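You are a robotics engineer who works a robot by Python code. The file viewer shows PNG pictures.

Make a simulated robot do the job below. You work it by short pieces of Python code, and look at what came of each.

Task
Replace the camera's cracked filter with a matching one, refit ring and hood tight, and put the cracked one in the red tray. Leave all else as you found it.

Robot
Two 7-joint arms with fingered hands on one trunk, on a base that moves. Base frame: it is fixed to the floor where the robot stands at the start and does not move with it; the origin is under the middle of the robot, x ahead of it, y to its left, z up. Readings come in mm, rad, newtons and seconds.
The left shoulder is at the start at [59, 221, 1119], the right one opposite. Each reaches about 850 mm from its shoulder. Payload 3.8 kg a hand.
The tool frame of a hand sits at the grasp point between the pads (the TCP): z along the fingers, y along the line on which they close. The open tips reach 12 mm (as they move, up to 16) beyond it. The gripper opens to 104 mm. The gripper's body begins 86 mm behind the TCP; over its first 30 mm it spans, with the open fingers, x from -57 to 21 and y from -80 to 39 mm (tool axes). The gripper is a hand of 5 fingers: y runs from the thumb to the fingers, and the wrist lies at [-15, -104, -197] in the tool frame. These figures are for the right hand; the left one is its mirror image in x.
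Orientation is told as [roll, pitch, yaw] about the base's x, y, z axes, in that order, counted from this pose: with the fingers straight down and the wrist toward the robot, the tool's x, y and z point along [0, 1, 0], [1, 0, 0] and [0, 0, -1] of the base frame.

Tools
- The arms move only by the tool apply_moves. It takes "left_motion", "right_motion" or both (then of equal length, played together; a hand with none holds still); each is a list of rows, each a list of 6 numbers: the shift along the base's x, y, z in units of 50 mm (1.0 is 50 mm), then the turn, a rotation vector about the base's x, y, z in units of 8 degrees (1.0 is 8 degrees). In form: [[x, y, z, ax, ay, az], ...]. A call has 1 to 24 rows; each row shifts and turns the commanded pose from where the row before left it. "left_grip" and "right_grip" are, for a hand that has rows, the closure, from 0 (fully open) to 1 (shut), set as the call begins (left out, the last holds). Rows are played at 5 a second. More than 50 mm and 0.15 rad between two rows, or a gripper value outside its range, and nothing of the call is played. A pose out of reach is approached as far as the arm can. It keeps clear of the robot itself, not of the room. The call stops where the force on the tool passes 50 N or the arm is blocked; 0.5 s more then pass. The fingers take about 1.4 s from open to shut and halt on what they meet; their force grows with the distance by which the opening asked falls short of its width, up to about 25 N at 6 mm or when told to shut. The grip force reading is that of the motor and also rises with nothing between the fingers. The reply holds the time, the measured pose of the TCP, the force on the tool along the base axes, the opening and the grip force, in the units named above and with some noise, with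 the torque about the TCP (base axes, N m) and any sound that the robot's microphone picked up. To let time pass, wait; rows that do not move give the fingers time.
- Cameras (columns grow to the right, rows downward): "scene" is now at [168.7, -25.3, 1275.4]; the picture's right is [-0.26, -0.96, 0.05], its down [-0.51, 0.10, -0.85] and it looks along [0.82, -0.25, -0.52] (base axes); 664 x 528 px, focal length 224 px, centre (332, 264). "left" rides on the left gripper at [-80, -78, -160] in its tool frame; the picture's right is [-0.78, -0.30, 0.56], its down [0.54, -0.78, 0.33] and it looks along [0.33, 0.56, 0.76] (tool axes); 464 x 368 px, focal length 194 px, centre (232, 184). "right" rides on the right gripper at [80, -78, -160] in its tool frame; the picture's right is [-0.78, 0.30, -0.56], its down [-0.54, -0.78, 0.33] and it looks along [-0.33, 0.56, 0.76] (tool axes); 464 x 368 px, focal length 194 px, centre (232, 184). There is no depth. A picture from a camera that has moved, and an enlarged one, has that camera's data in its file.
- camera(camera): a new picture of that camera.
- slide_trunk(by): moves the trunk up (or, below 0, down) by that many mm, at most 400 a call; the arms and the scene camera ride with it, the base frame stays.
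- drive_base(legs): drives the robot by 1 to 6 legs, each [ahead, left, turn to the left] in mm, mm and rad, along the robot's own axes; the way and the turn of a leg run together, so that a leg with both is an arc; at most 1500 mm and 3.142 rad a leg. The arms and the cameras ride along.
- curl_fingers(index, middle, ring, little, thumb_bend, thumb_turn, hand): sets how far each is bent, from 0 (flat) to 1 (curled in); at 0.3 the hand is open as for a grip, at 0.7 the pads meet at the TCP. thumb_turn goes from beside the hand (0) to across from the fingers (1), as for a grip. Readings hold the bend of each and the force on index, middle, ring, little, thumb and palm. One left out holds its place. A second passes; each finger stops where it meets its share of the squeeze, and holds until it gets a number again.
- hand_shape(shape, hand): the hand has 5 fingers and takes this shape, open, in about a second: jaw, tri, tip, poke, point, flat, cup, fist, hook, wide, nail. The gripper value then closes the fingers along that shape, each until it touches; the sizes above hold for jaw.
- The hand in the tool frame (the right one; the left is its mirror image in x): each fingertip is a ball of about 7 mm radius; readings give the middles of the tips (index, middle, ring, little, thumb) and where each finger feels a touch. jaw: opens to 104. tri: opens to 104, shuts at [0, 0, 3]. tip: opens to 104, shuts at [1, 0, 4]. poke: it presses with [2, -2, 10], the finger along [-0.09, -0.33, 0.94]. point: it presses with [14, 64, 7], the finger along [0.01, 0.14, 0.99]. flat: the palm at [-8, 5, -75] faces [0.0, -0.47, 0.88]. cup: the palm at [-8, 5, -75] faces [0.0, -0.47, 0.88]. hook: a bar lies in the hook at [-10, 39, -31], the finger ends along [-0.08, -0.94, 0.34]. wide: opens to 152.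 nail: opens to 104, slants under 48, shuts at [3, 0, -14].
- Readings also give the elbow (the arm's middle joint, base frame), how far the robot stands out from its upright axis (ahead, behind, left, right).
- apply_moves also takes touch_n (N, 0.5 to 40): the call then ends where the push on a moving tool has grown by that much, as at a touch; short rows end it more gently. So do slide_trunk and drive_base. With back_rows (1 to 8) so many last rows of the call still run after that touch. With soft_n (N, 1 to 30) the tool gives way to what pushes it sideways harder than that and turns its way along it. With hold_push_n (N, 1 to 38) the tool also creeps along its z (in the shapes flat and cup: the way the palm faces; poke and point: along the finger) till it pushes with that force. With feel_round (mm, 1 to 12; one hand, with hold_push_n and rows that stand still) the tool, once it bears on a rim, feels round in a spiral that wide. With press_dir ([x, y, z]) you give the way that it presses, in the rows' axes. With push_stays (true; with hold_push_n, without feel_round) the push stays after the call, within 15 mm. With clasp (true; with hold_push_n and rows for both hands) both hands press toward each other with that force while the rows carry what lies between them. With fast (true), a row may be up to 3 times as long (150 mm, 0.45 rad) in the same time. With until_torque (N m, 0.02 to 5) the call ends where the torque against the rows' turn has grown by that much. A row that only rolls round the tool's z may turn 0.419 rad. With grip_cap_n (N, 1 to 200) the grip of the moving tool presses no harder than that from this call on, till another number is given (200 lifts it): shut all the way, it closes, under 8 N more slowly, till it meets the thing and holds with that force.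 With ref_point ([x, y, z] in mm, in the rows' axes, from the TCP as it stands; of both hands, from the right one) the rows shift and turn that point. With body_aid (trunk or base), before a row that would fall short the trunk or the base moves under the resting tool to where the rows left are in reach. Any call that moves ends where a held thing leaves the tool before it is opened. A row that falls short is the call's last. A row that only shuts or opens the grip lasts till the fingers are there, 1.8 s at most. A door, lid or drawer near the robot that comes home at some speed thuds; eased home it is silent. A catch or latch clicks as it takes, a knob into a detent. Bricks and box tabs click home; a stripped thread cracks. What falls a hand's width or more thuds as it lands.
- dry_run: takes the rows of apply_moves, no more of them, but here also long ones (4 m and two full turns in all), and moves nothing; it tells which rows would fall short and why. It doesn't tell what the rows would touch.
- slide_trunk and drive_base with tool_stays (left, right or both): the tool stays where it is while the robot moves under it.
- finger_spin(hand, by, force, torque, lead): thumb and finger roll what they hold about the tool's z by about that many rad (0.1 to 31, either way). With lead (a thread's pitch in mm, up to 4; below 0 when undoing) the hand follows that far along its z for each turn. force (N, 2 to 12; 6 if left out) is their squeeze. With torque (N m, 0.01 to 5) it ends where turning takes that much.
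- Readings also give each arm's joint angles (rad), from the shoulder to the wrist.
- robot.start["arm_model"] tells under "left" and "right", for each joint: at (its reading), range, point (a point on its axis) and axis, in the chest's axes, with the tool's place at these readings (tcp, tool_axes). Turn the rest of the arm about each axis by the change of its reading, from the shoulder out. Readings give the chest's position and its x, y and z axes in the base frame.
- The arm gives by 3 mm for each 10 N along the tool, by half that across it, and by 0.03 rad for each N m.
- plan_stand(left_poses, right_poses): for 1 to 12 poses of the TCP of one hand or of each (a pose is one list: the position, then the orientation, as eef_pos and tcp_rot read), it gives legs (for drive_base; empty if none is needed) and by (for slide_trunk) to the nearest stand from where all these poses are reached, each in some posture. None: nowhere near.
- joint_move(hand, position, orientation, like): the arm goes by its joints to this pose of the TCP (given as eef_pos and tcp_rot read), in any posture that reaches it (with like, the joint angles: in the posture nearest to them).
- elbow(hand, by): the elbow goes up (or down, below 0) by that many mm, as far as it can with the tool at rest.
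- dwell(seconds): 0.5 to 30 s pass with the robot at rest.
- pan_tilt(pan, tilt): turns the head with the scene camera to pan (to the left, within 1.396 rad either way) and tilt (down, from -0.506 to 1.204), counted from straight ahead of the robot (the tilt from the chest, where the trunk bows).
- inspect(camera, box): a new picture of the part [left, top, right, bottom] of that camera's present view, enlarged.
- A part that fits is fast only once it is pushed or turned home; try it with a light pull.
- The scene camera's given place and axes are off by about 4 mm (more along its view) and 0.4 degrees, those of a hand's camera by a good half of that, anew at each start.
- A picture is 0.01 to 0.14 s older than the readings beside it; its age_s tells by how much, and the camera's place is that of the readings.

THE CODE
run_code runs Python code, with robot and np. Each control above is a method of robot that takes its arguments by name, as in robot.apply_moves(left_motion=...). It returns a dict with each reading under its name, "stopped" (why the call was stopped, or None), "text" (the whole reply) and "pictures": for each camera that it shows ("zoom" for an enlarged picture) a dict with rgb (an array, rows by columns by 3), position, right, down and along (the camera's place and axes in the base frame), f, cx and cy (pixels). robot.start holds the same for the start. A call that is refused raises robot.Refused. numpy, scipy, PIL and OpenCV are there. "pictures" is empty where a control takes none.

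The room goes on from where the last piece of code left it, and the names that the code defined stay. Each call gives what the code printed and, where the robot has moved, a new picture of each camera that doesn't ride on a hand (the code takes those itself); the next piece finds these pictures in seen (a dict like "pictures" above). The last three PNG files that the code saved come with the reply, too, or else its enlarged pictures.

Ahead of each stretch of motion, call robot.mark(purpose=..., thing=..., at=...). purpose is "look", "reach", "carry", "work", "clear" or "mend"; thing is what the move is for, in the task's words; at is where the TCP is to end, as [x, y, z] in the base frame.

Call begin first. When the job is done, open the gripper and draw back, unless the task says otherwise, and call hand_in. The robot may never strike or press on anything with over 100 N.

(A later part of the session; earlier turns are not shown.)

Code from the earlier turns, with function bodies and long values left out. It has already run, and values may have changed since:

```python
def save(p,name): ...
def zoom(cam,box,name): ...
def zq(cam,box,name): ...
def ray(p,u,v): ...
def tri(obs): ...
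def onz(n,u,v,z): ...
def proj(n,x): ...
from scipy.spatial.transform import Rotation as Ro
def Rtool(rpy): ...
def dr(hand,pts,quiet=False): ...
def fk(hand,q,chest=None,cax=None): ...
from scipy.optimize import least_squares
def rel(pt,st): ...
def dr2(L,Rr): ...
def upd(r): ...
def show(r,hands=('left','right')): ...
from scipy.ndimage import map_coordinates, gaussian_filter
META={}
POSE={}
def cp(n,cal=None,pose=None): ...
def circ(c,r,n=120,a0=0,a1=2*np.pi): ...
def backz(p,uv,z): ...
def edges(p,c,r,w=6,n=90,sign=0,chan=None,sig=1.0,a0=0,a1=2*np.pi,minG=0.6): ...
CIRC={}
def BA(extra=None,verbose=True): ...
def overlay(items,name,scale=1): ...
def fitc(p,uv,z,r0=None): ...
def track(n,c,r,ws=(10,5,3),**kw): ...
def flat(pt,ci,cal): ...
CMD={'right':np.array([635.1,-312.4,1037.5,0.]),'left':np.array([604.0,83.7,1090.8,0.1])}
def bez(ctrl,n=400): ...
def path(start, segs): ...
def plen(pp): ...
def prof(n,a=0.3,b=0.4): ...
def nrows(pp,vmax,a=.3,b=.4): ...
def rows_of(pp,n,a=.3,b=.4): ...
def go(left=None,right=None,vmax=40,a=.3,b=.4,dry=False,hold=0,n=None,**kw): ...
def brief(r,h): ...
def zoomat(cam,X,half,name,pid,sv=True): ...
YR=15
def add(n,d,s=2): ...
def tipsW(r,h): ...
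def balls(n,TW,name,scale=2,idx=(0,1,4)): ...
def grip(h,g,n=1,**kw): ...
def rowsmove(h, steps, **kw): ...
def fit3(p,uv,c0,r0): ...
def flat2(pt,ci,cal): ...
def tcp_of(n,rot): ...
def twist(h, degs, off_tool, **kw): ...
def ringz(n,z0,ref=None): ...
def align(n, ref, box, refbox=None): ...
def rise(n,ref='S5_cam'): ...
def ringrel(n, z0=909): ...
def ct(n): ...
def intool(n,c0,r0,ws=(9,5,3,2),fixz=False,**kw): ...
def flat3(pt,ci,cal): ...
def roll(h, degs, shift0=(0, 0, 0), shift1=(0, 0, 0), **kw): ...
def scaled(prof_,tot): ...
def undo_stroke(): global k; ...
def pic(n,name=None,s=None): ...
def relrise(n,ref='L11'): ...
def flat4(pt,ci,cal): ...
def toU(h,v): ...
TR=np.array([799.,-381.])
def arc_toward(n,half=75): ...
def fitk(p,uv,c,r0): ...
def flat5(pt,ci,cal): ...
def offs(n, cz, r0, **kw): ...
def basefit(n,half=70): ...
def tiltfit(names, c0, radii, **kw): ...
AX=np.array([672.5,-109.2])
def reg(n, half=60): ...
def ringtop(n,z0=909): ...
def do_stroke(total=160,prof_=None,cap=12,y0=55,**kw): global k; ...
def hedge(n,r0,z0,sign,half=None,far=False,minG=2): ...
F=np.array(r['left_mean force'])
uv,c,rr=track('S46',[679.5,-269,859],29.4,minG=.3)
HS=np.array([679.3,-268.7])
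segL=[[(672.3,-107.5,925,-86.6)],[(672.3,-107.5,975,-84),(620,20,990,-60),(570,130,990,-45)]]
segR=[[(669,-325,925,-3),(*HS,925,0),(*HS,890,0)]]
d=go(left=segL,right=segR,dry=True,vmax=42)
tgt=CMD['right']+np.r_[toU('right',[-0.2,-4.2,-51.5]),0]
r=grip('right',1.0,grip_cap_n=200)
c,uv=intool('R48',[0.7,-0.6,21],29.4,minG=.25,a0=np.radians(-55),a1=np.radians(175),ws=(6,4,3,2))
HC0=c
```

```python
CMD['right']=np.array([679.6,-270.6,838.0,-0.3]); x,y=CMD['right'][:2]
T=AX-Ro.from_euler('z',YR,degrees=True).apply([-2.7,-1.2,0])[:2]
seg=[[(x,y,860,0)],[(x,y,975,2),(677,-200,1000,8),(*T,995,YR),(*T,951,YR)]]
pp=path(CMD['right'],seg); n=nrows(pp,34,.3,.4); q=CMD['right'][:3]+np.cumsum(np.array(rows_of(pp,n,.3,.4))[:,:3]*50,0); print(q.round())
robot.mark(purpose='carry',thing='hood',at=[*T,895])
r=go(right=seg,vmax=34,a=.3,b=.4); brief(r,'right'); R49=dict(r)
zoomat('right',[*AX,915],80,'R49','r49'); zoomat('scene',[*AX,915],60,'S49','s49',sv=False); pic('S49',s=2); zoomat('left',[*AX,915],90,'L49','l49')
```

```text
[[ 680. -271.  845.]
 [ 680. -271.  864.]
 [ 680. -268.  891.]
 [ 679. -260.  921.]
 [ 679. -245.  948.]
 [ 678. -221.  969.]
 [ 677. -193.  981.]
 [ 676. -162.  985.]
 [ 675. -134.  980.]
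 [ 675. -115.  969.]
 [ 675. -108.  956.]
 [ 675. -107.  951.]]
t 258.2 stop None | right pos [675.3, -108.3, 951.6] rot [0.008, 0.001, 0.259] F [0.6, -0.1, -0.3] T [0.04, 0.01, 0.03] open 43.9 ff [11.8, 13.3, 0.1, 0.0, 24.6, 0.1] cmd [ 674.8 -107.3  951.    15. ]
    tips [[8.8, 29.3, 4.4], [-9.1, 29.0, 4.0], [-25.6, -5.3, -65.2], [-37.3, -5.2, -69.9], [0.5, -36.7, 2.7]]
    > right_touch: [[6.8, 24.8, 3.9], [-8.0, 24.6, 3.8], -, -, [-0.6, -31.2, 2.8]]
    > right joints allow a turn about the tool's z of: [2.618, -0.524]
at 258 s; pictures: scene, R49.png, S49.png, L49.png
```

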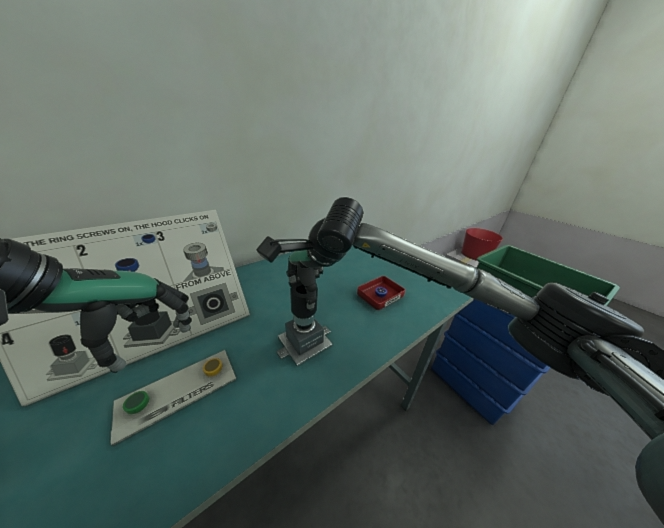

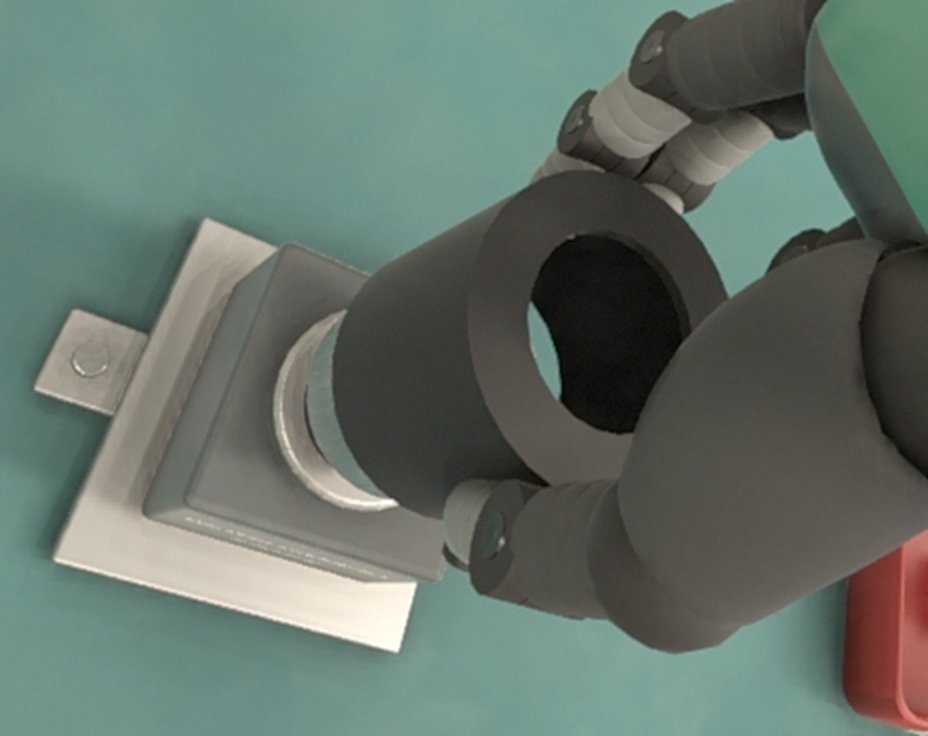

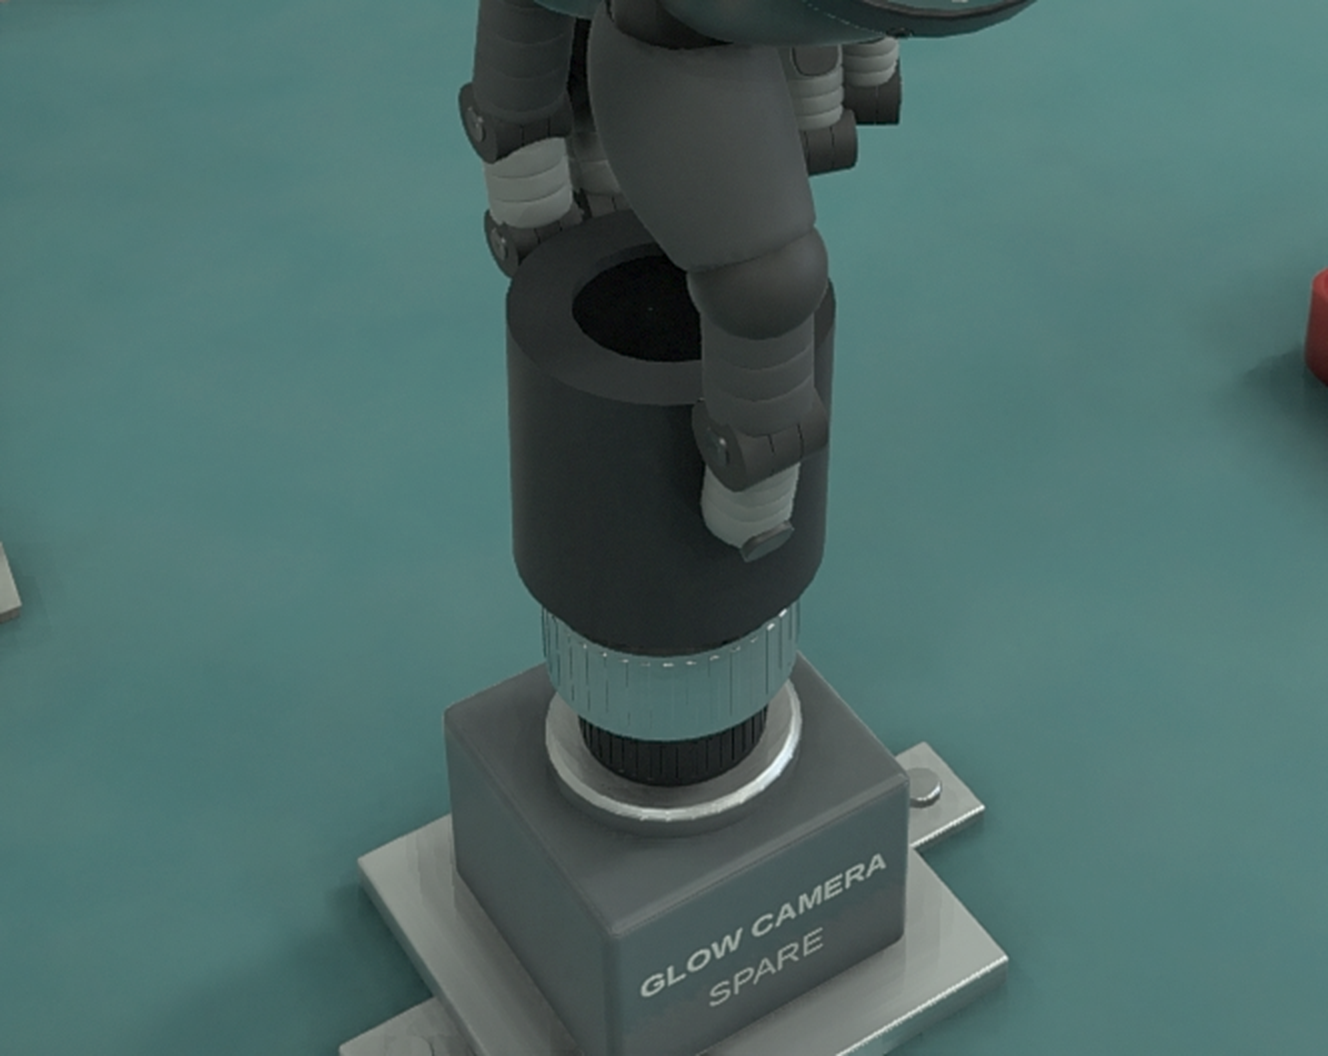

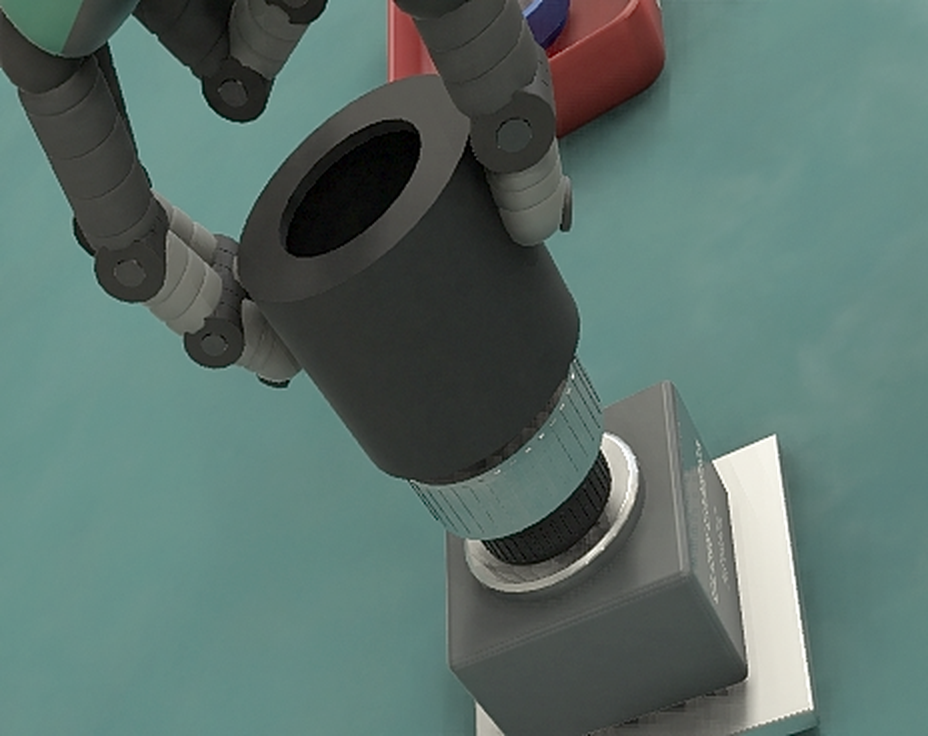

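```python
print(reg('S49'),reg('L49',55))
def sil(n,cxy,r0,zs,w=6):
    p=cp(n); g=gaussian_filter(p['rgb'].astype(float)@[-1,1,0]+p['rgb'].astype(float).mean(2)*.5,1.0); out=[]
    d=np.array(cxy)-p['position'][:2]; L=np.linalg.norm(d); d/=L; e=np.array([-d[1],d[0]])
    for sgn in (1,-1):
        for z in zs:
            X=np.r_[np.array(cxy)+r0*(sgn*e*np.sqrt(1-(r0/L)**2)-d*r0/L),z]; a=proj(p,X); t=proj(p,X+[0,0,1])-a; b=np.array([t[1],-t[0]]); b/=np.linalg.norm(b)
            if b@(proj(p,X+np.r_[sgn*e,0])-a)<0: b=-b
            s=np.arange(-w,w+.01,.25); pts=a+np.outer(s,b); v=map_coordinates(g,[pts[:,1]-.5,pts[:,0]-.5],order=1); dv=np.gradient(v,.25); k_=dv.argmax()
            if 0<k_<len(s)-1 and dv[k_]>3: out.append(pts[k_])
    return np.array(out)
SIL={n:sil(n,AX,29.4,np.arange(918,969,2.)) for n in ['S49','L49']}
def f(x):
    a=np.array([x[2],x[3],1.]); a/=np.linalg.norm(a); c=np.r_[x[:2],915]; R=[]
    for n,uv in SIL.items():
        p=cp(n); d=p['along']+np.outer((uv[:,0]-p['cx'])/p['f'],p['right'])+np.outer((uv[:,1]-p['cy'])/p['f'],p['down'])
        m=np.cross(d,a); m/=np.linalg.norm(m,axis=1)[:,None]; R.append(np.abs(m@(c-p['position']))-x[4])
    return np.concatenate(R)
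o=least_squares(f,[*AX,0,0,29.4],loss='cauchy',f_scale=.15,x_scale=[1,1,.02,.02,1]); print('bottom centre',o.x[:2].round(2),'tilt',np.degrees(o.x[2:4]).round(2),'r',o.x[4].round(2),'axis',CIRC['base']['c'].round(2),{n:len(v) for n,v in SIL.items()})
HB=o.x.copy()
overlay([(n,[],SIL[n]) for n in SIL],'ov.png')
c,uv=intool('R49',HC0,29.4,minG=.25,a0=np.radians(-55),a1=np.radians(175),ws=(6,4,3,2)); print('hood in hand frame',c.round(2),len(uv))
```

```text
[ 0.16 -0.04  0.  ] [ 2.11 -5.26  0.  ]
bottom centre [ 670.25 -109.  ] tilt [ 1.07 -1.71] r 29.25 axis [ 672.47 -109.13  866.04] {'S49': 52, 'L49': 28}
hood in hand frame [-2.07 -2.05 18.07] 82
at 258 s; pictures: ov.png
```

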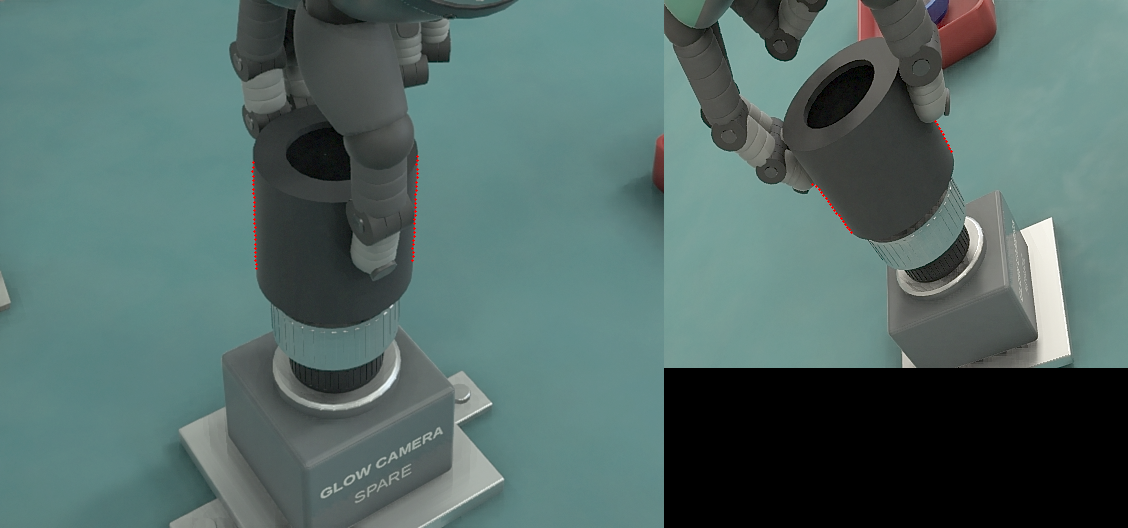

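```python
def sil2(n,cxy,r0,zs,w=5,sg=0):
    p=cp(n); im=p['rgb'].astype(float); chans=[gaussian_filter(im[...,i],.8) for i in range(3)]; out=[]
    d=np.array(cxy)-p['position'][:2]; L=np.linalg.norm(d); d/=L; e=np.array([-d[1],d[0]])
    for sgn in (1,-1):
        for z in zs:
            X=np.r_[np.array(cxy)+r0*(sgn*e*np.sqrt(1-(r0/L)**2)-d*r0/L),z]; a=proj(p,X); t=proj(p,X+[0,0,1])-a; b=np.array([t[1],-t[0]]); b/=np.linalg.norm(b)
            if b@(proj(p,X+np.r_[sgn*e,0])-a)<0: b=-b
            s=np.arange(-w,w+.01,.25); pts=a+np.outer(s,b); dv=np.gradient(sum(map_coordinates(g,[pts[:,1]-.5,pts[:,0]-.5],order=1) for g in chans)/3,.25)*sg; k_=dv.argmax()
            if 0<k_<len(s)-1 and dv[k_]>3: out.append((sgn,z,s[k_]*((X-p['position'])@p['along'])/p['f'],*pts[k_]))
    return np.array(out),e
its=[]
for n in ['S49','L49']:
    a,e=sil2(n,CIRC['base']['c'][:2],18.4,np.arange(867,874,1.),sg=1)
    print(n,'e',e.round(2),'barrel offset',round((np.median(a[a[:,0]>0,2])-np.median(a[a[:,0]<0,2]))/2,2),len(a))
    b,e=sil2(n,CIRC['base']['c'][:2],29.3,np.arange(916,969,2.),w=9,sg=1)
    for s_ in (1,-1): print('   side',s_,[(int(z),round(v*s_,1)) for _,z,v,_,_ in b[b[:,0]==s_]][::2])
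    its.append((n,[(CIRC['base']['c'],18.4),(np.r_[AX,906.9],24.6),(np.r_[AX,885.4],24.6)],np.vstack([a[:,3:],b[:,3:]])))
overlay(its[1:],'ov.png',2)
```

```text
S49 e [0.14 0.99] barrel offset -0.52 13
   side 1 [(916, np.float64(0.1)), (920, np.float64(-0.3)), (924, np.float64(-0.4)), (928, np.float64(-0.6)), (932, np.float64(-0.5)), (936, np.float64(-0.6)), (940, np.float64(-0.8)), (944, np.float64(-1.0)), (948, np.float64(-1.0)), (952, np.float64(-1.2)), (956, np.float64(-1.3)), (960, np.float64(-1.2)), (964, np.float64(-1.4)), (968, np.float64(-1.7))]
   side -1 [(916, np.float64(-0.6)), (920, np.float64(-0.4)), (924, np.float64(-0.4)), (928, np.float64(-0.7)), (932, np.float64(-0.7)), (936, np.float64(-1.0)), (940, np.float64(-1.0)), (944, np.float64(-1.0)), (948, np.float64(-1.2)), (952, np.float64(-1.3)), (956, np.float64(-1.6)), (960, np.float64(-1.5)), (964, np.float64(-1.5)), (968, np.float64(-1.7))]
L49 e [0.74 0.67] barrel offset -0.54 14
   side 1 [(916, np.float64(-2.1)), (920, np.float64(-1.6)), (924, np.float64(-1.6)), (928, np.float64(-1.7)), (932, np.float64(-1.6)), (936, np.float64(-1.8)), (940, np.float64(-1.9)), (944, np.float64(-1.8)), (948, np.float64(-1.9)), (952, np.float64(-0.5)), (956, np.float64(-0.5)), (960, np.float64(2.8)), (964, np.float64(2.2))]
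   side -1 [(916, np.float64(-0.6)), (920, np.float64(-0.9)), (924, np.float64(-0.9)), (928, np.float64(-1.0)), (932, np.float64(-1.0)), (936, np.float64(-0.9)), (940, np.float64(1.8)), (944, np.float64(3.2)), (948, np.float64(2.2)), (954, np.float64(3.5)), (958, np.float64(2.1)), (962, np.float64(3.3)), (966, np.float64(1.9))]
at 258 s; pictures: ov.png
```

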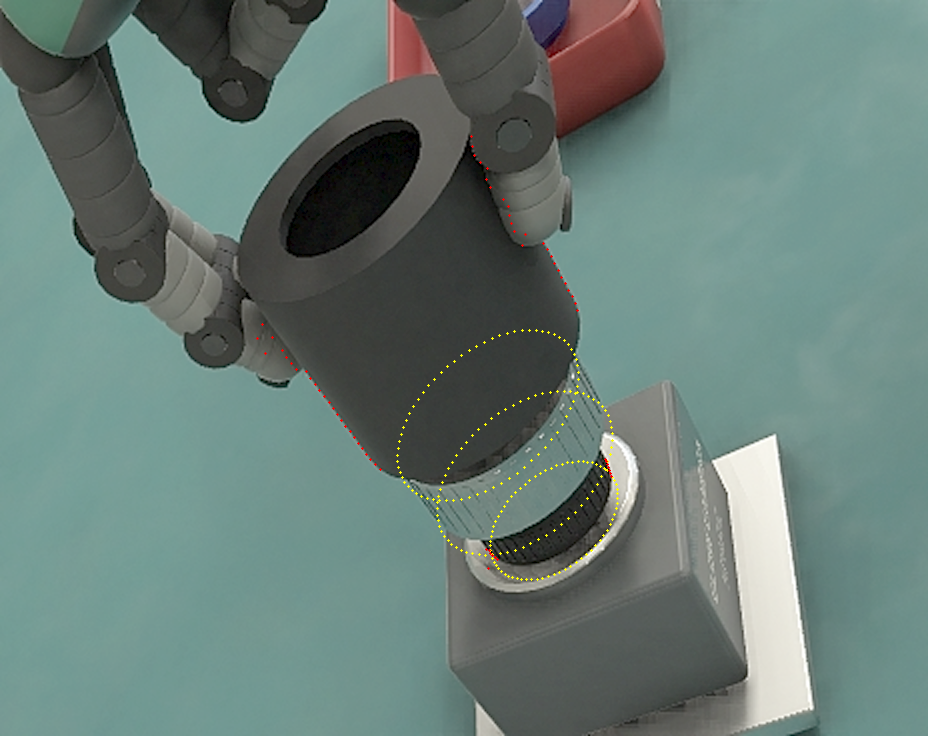

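```python
POSE['l49']=np.zeros(6)
def regring(n):
    for w in (5,3,2):
        p=cp(n); c=np.r_[CIRC['base']['c'][:2],885.45]; uv=edges(p,c,24.6,w=w,n=60,sign=-1,minG=3,**arc_toward(n,45))
        b=CIRC['base']['c'].copy(); uv2=edges(p,b,18.4,w=w,n=60,sign=1,minG=3,**arc_toward(n,72))
        def f(d): return np.r_[np.linalg.norm(backz(p,uv,c[2])[:,:2]+d-c[:2],axis=1)-24.6,np.linalg.norm(backz(p,uv2,b[2])[:,:2]+d-b[:2],axis=1)-18.4]
        o=least_squares(f,[0,0],loss='cauchy',f_scale=.25); POSE[META[n][1]][:2]+=o.x
    return POSE[META[n][1]].round(2),np.median(np.abs(o.fun)).round(2)
print(regring('L49'),regring('S49'))
SIL={n:sil(n,AX-[1,0.5],29.3,np.arange(918,969,2.)) for n in ['S49','L49']}
o=least_squares(f,[*AX,0,0,29.4],loss='cauchy',f_scale=.15,x_scale=[1,1,.02,.02,1]); print('bottom centre',o.x[:2].round(2),'tilt',np.degrees(o.x[2:4]).round(2),'r',o.x[4].round(2),'axis',CIRC['base']['c'].round(2),{n:len(v) for n,v in SIL.items()})
HB=o.x.copy()
# top opening from three views
print(tiltfit(['S49','L49'],[672,-110.5,970.5],[17.6],minG=1.0,sign=1)[:2])
overlay([('L49',[(CIRC['base']['c'],18.4),(np.r_[AX,906.9],24.6),(np.r_[AX,885.4],24.6)],SIL['L49'])],'ov.png',2)
```

```text
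(array([-1.35, -0.59,  0.  ,  0.  ,  0.  ,  0.  ]), np.float64(0.0)) (array([ 0.14, -0.04,  0.  ,  0.  ,  0.  ,  0.  ]), np.float64(0.01))
bottom centre [ 671.6  -109.23] tilt [ 1.57 -1.78] r 29.42 axis [ 672.47 -109.13  866.04] {'S49': 52, 'L49': 25}
(array([ 672.  , -110.43,  971.04]), array([ 0.5, -0.8]))
at 258 s; pictures: ov.png
```

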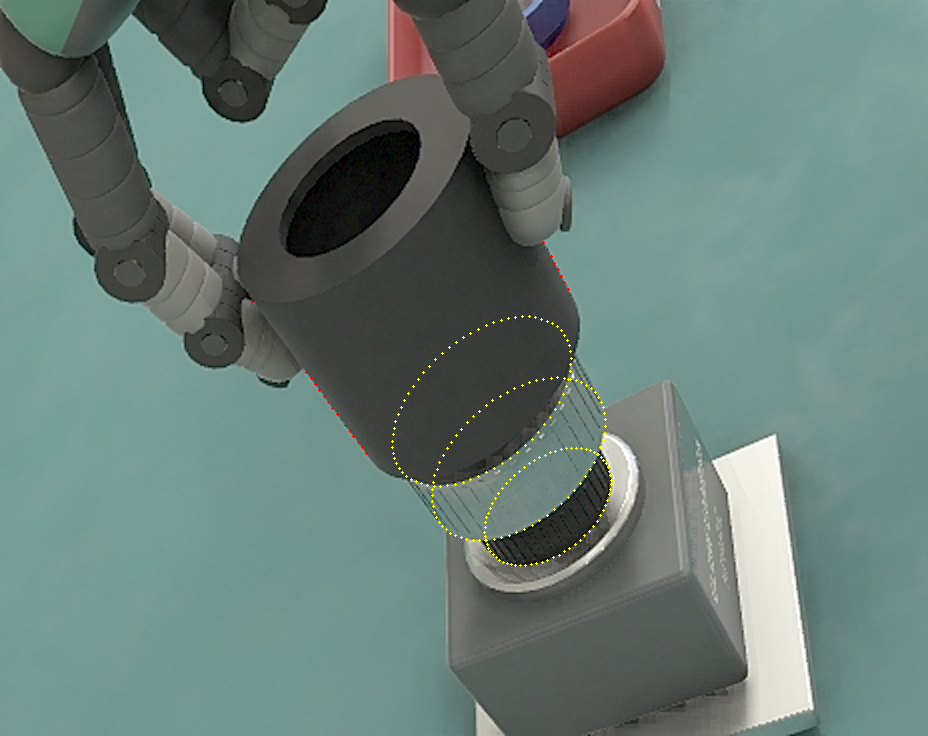

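```python
rows=[[0.45/50,0.05/50,-2.5/50,-0.7/8,-0.45/8,0.]]*2+[[0.,0.,-5/50,0.,0.,0.]]*8+[[0.,0.,-3/50,0.,0.,0.]]*4
r=upd(robot.apply_moves(right_motion=rows,ref_point=[-3.3,-1.5,-36.5],touch_n=6)); brief(r,'right')
CMD['right']=np.r_[r['right_eef_pos'],15.]
zoomat('scene',[*AX,890],50,'S50','s50',sv=False); pic('S50',s=2); zoomat('left',[*AX,890],80,'L50','l50')
```

```text
t 261.6 stop None | right pos [674.4, -107.2, 896.2] rot [-0.026, -0.008, 0.261] F [1.1, -1.5, 3.4] T [-0.05, 0.13, 0.0] open 43.9 ff [12.0, 14.0, 0.0, 0.0, 25.2, 0.0] cmd [ 674.8 -107.3  951.    15. ]
    tips [[8.8, 29.3, 4.4], [-8.3, 28.7, 3.6], [-25.6, -5.3, -65.2], [-37.3, -5.2, -69.9], [0.4, -35.7, 2.0]]
    > right_touch: [[7.3, 25.2, 4.3], [-8.1, 25.0, 3.6], -, -, [-0.6, -32.3, 3.0]]
    > right joints allow a turn about the tool's z of: [5.411, -0.524]
    > heard: snap
at 262 s; pictures: scene, S50.png, L50.png
```

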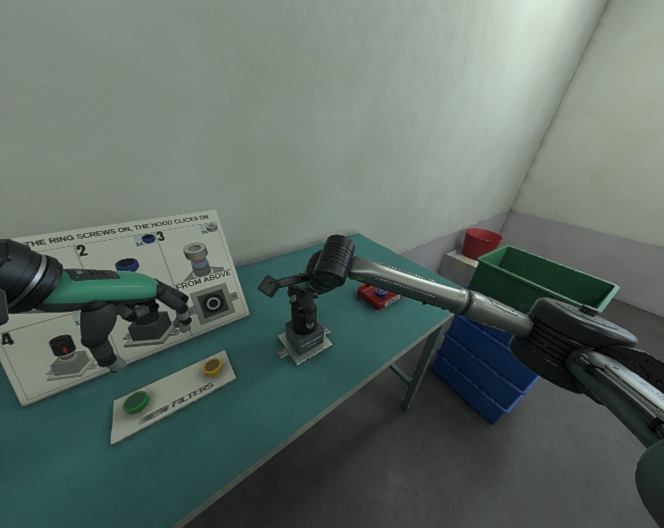

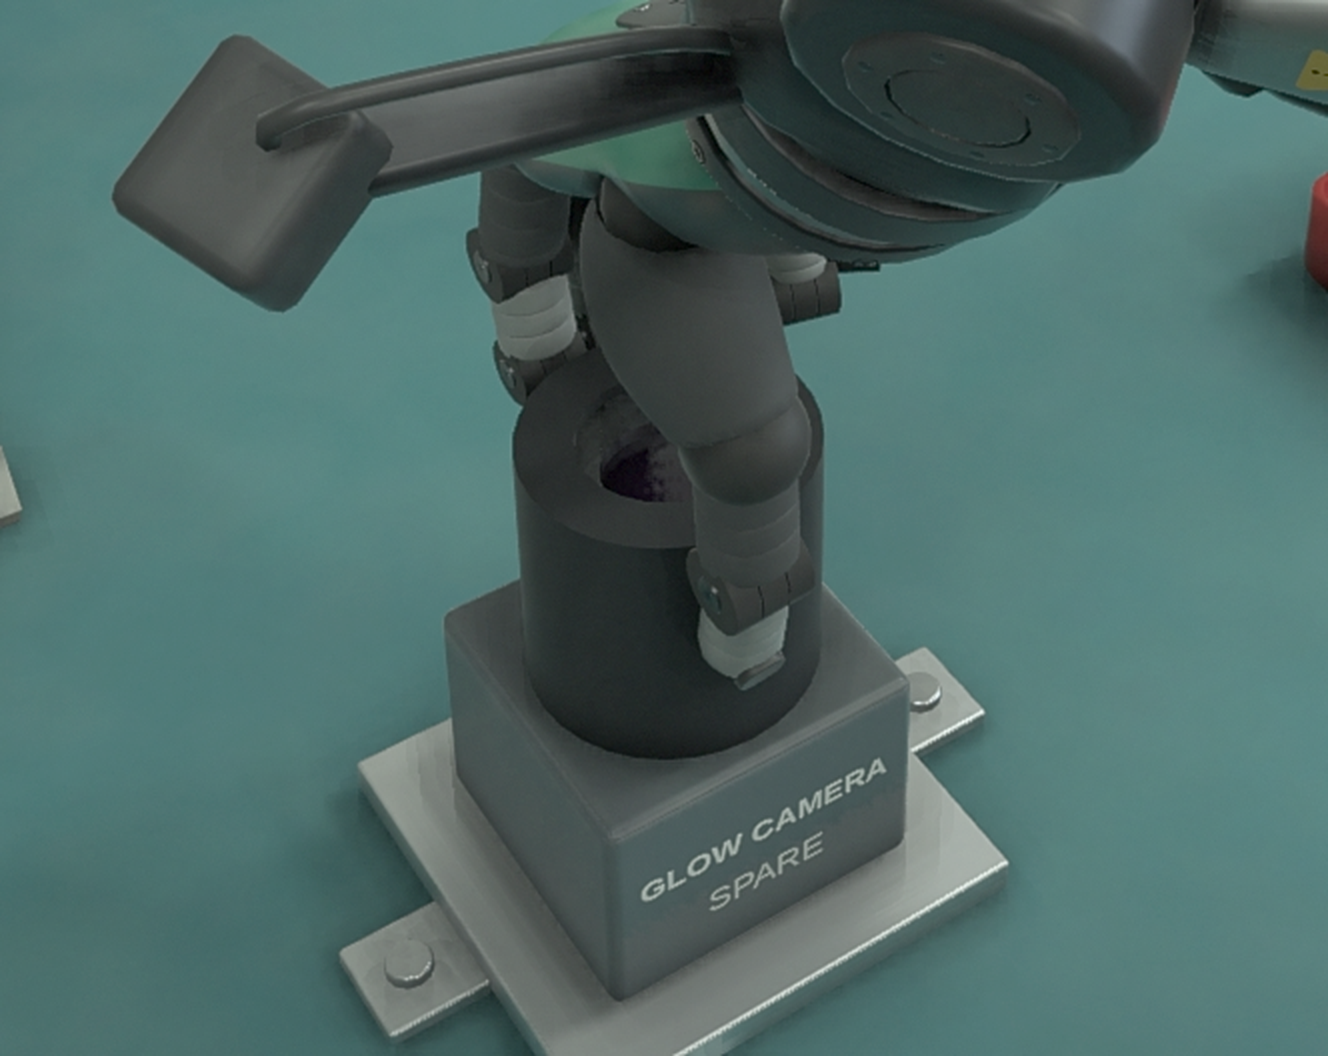

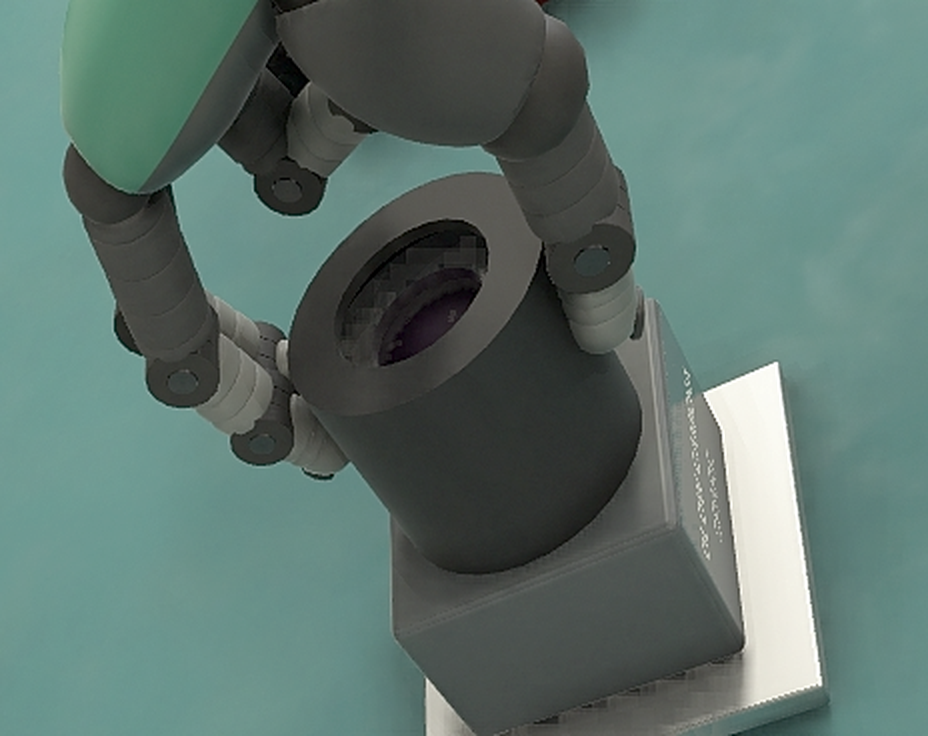

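```python
robot.mark(purpose='work',thing='hood',at=[674.5,-107.3,896])
r=rowsmove('right',[[0,0,-1,0]]*3+[[0,0,0,0]]*2); brief(r,'right')
f1=r['right_mean force'][2]; kz=max(1.8,(f1-3.4)/3); up=min(7.0,(f1+3.0)/kz); print(f1,kz,up)
r=rowsmove('right',[[0,0,up*w,0] for w in (.25,.3,.25,.12,.08)]+[[0,0,0,0]]*2); brief(r,'right')
zoomat('scene',[*AX,890],50,'S51','s51',sv=False); pic('S51',s=2)
```

```text
t 262.6 stop None | right pos [674.3, -107.1, 895.9] rot [-0.026, -0.008, 0.261] F [1.5, -1.1, 7.7] T [-0.05, 0.15, 0.05] open 43.9 ff [12.3, 14.4, 0.0, 0.0, 24.8, 0.0] cmd [ 674.4 -107.2  893.2   15. ]
    tips [[8.8, 29.3, 4.4], [-8.3, 28.7, 3.6], [-25.6, -5.3, -65.2], [-37.3, -5.2, -69.9], [0.4, -35.7, 2.0]]
    > left_mean force: [-0.32, 0.1, -0.43]
    > right_mean force: [1.53, -0.65, 7.57]
    > right_touch: [[7.1, 25.5, 3.8], [-8.0, 25.4, 3.8], -, -, [-0.5, -31.6, 3.4]]
    > right joints allow a turn about the tool's z of: [5.411, -0.524]
7.57 1.8 5.872222222222223
t 264.1 stop None | right pos [674.2, -107.2, 896.5] rot [-0.027, -0.004, 0.261] F [2.2, 0.1, -0.4] T [-0.04, 0.1, -0.02] open 43.9 ff [12.5, 14.3, 0.1, 0.0, 23.7, 0.0] cmd [ 674.4 -107.2  899.1   15. ]
    tips [[8.8, 29.3, 4.4], [-8.3, 28.7, 3.6], [-25.6, -5.3, -65.2], [-37.3, -5.2, -69.9], [0.4, -35.7, 2.0]]
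    > left_mean force: [-0.11, 0.17, -0.06]
    > right_mean force: [1.94, -0.59, -1.01]
    > right_touch: [[6.5, 25.2, 3.8], [-8.0, 25.4, 3.9], -, -, [0.0, -31.2, 3.4]]
    > right joints allow a turn about the tool's z of: [5.411, -0.524]
at 264 s; pictures: scene, S51.png
```

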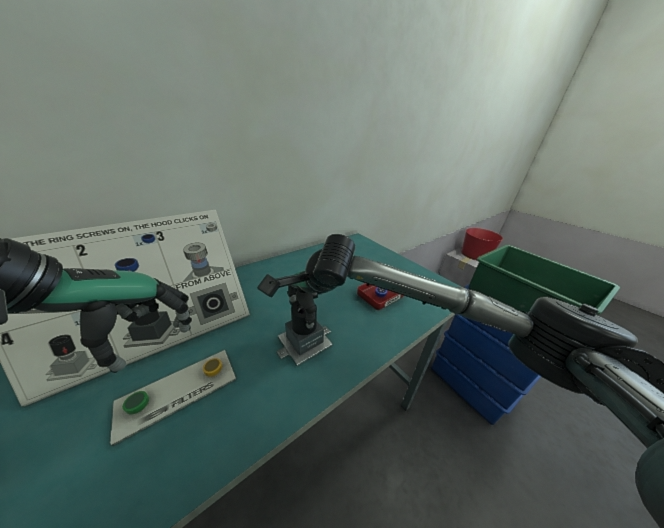

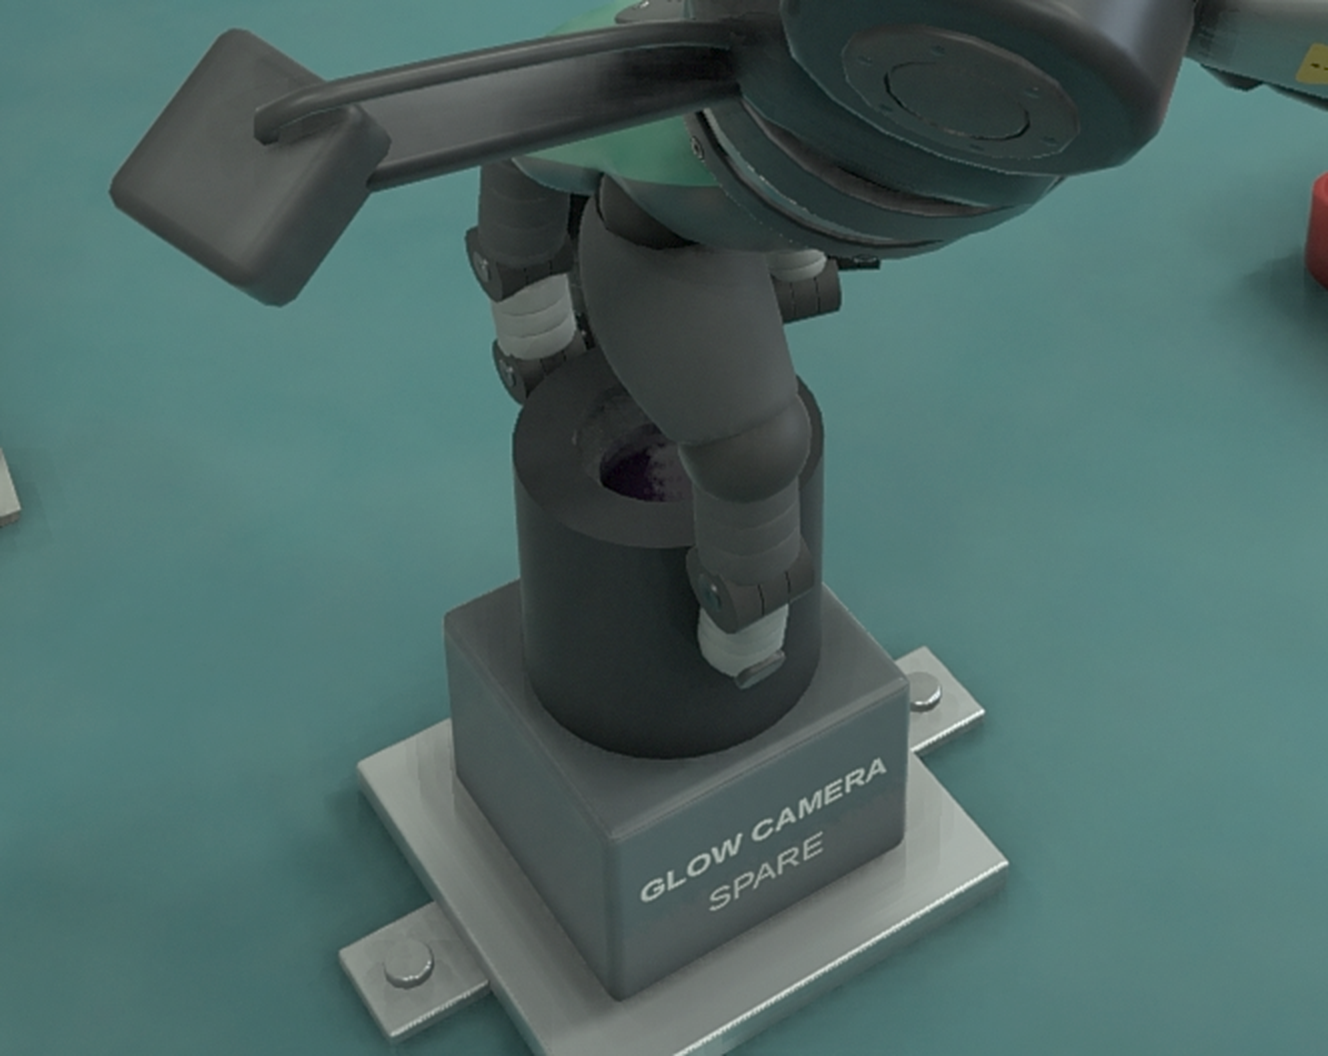

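```python
r=rowsmove('right',[[0,0,1,0],[0,0,0.8,0]]+[[0,0,0,0]]*2); brief(r,'right')
zoomat('scene',[*AX,890],50,'S52','s52',sv=False); pic('S52',s=2)
for n in ['S51','S52']:
    b,_=align(n,'S50',(230,390,460,490)); a,_=align(n,'S50',(258,215,335,280)); print(n,(a-b).round(2))
```

```text
t 265.0 stop None | right pos [674.2, -107.2, 896.6] rot [-0.027, -0.004, 0.261] F [3.0, -0.3, -2.7] T [-0.02, 0.07, 0.02] open 43.9 ff [12.1, 14.3, 0.0, 0.1, 23.7, 0.0] cmd [ 674.4 -107.2  900.9   15. ]
    tips [[8.8, 29.3, 4.4], [-8.3, 28.7, 3.6], [-25.6, -5.3, -65.2], [-37.3, -5.2, -69.9], [0.4, -35.7, 2.0]]
    > left_mean force: [0.22, 0.3, 0.35]
    > right_mean force: [1.82, -0.22, -3.43]
    > right_touch: [[7.2, 25.5, 4.2], [-7.7, 24.2, 3.9], -, -, [0.8, -31.0, 3.0]]
    > right joints allow a turn about the tool's z of: [5.411, -0.524]
S51 [-0.02 -0.22]
S52 [-0.15 -0.25]
at 265 s; pictures: scene, S52.png
```

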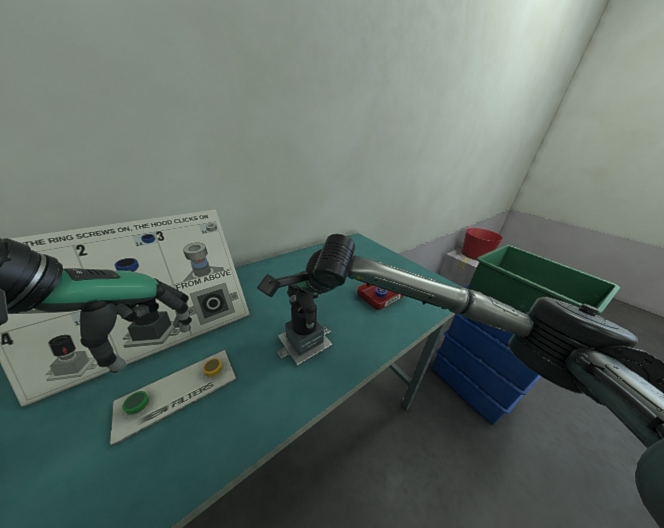

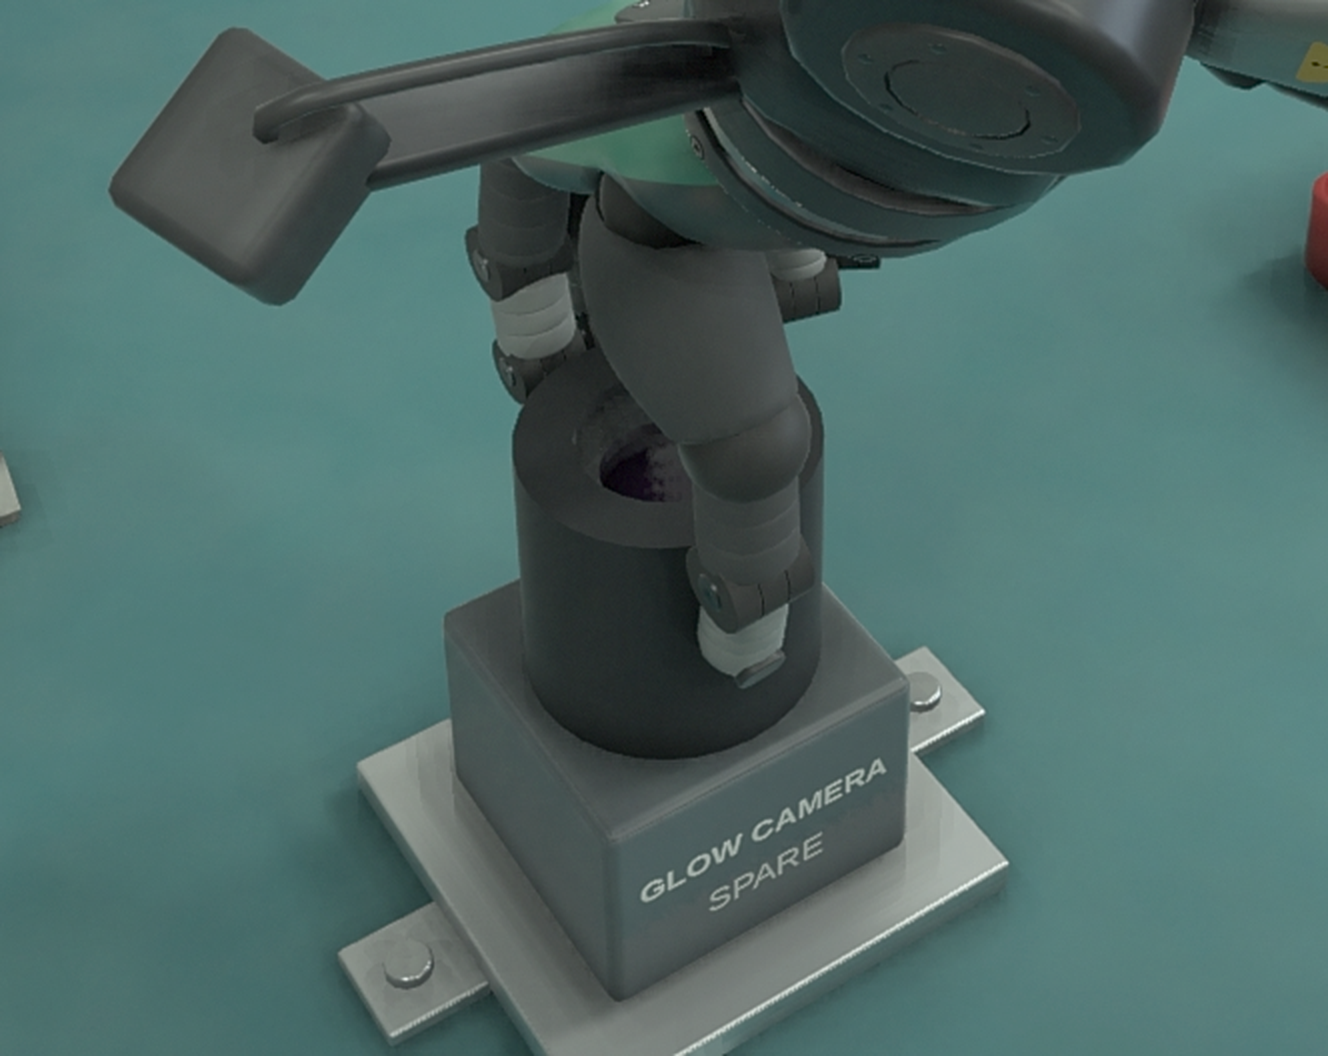

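```python
robot.mark(purpose='clear',thing='hood',at=[600,-290,1010])
r=grip('right',0.12); brief(r,'right')
CMD['right']=np.r_[r['right_eef_pos'],15.]; x,y=CMD['right'][:2]
seg=[[(x,y,935,15)],[(x,y,985,14),(640,-210,1010,6),(600,-290,1010,0)]]
r=go(right=seg,vmax=36,right_grip=0.0); brief(r,'right')
zoomat('scene',[*AX,880],70,'S53','s53'); zoomat('scene',[*TR,815],70,'S53t','s53'); zoomat('left',[*AX,890],80,'L53','l53')
```

```text
t 266.8 stop None | right pos [675.5, -107.6, 897.3] rot [-0.025, -0.01, 0.26] F [0.0, 0.4, -0.3] T [0.01, 0.01, -0.01] open 92.1 ff [0.1, 0.1, 0.1, 0.0, 0.0, 0.1] cmd [ 674.4 -107.2  900.9   15. ]
    tips [[9.2, 53.4, 3.8], [-8.1, 53.0, 4.1], [-24.7, -5.8, -56.3], [-37.0, -8.6, -62.9], [-0.5, -53.0, 3.7]]
    > left_mean force: [-0.29, -0.02, 0.1]
    > right_mean force: [0.61, -0.4, -0.94]
    > right joints allow a turn about the tool's z of: [5.411, -0.524]
t 269.1 stop None | right pos [599.3, -289.9, 1010.6] rot [-0.018, -0.007, 0.001] F [0.0, 0.9, 0.4] T [-0.02, -0.02, -0.01] open 93.9 ff [0.0, 0.1, 0.1, 0.0, 0.0, 0.1] cmd [ 600. -290. 1010.    0.]
    tips [[8.4, 58.7, 3.2], [-8.5, 59.1, 2.9], [-25.3, -7.0, -55.0], [-36.0, -8.4, -61.5], [-0.5, -58.7, 0.7]]
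    > right joints allow a turn about the tool's z of: [5.585, -0.524]
at 273 s; pictures: scene, S53.png, S53t.png, L53.png
```

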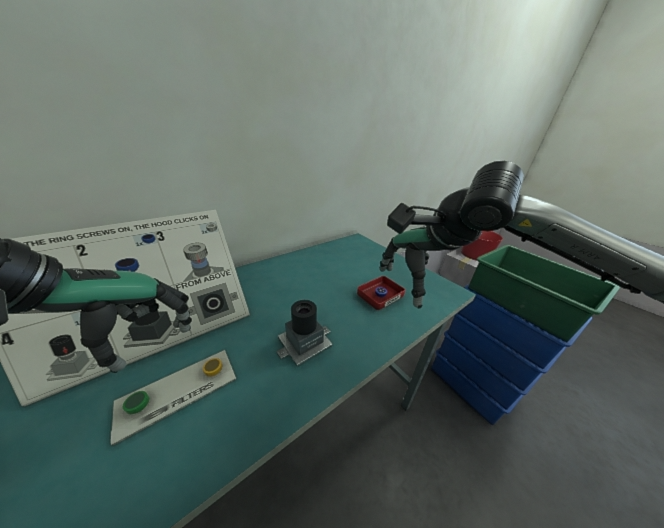

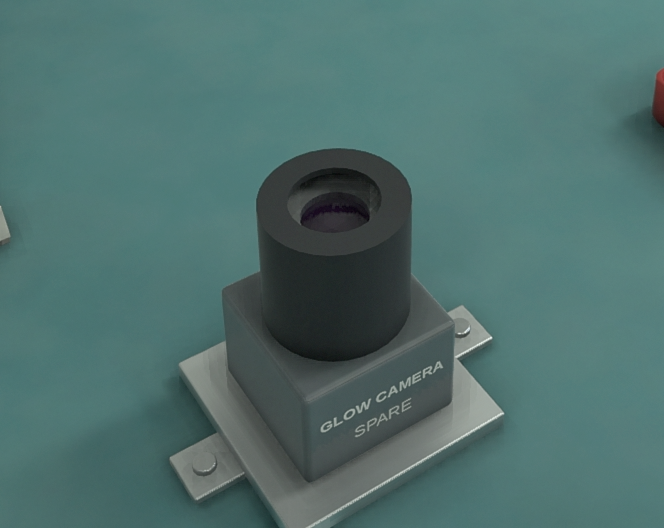

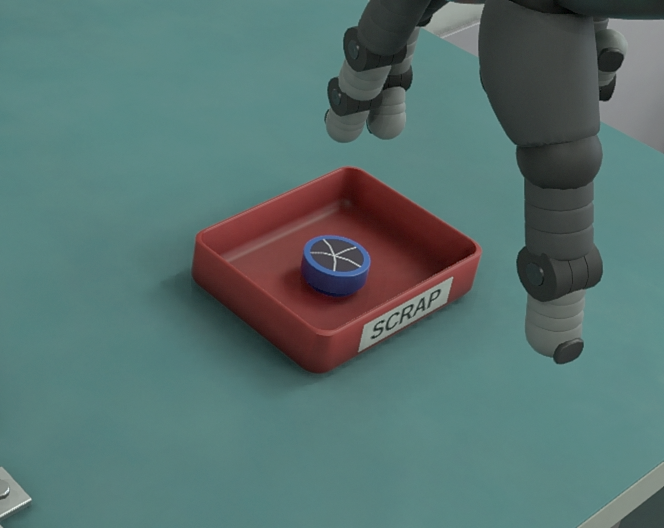

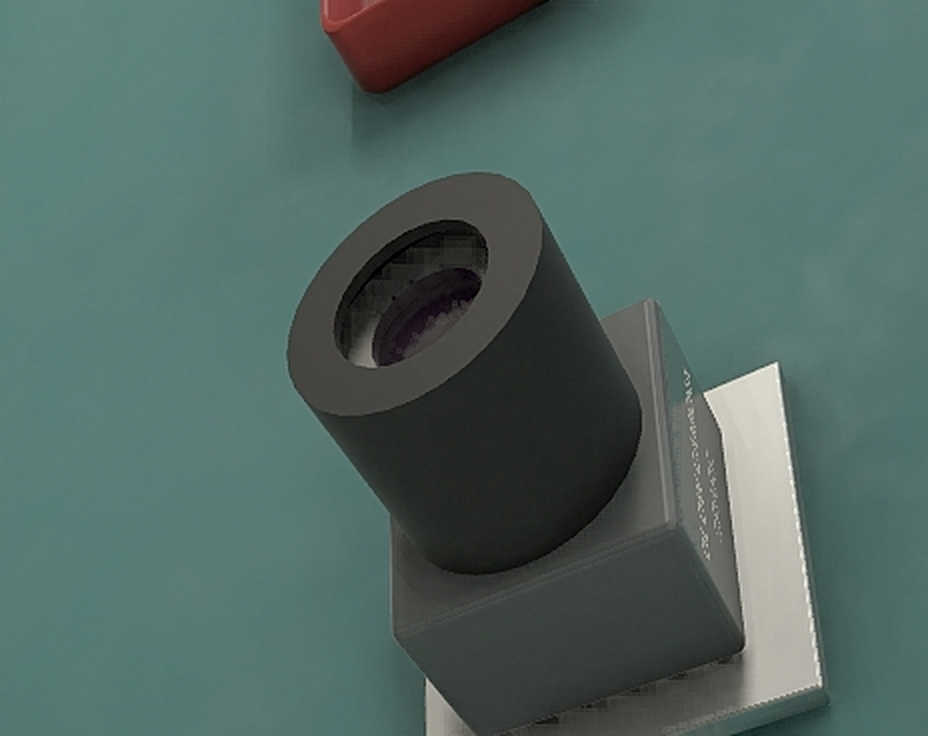

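```python
a=zoom('scene',[262,290,346,370],'F_cam'); META['F_cam']=('scene','s53')
b,_=align('F_cam','S1_cam',(150,330,520,500)); t,_=align('F_cam','S1_cam',(235,55,430,90)); print('hood top against body, px (about 2 px per mm):',(t-b).round(2))
zoom('scene',[105,345,240,450],'F_filt'); zoom('right',[20,90,200,230],'F_R')
```

```text
hood top against body, px (about 2 px per mm): [-0.11 -0.46]
at 277 s; pictures: F_cam.png, F_filt.png, F_R.png
```

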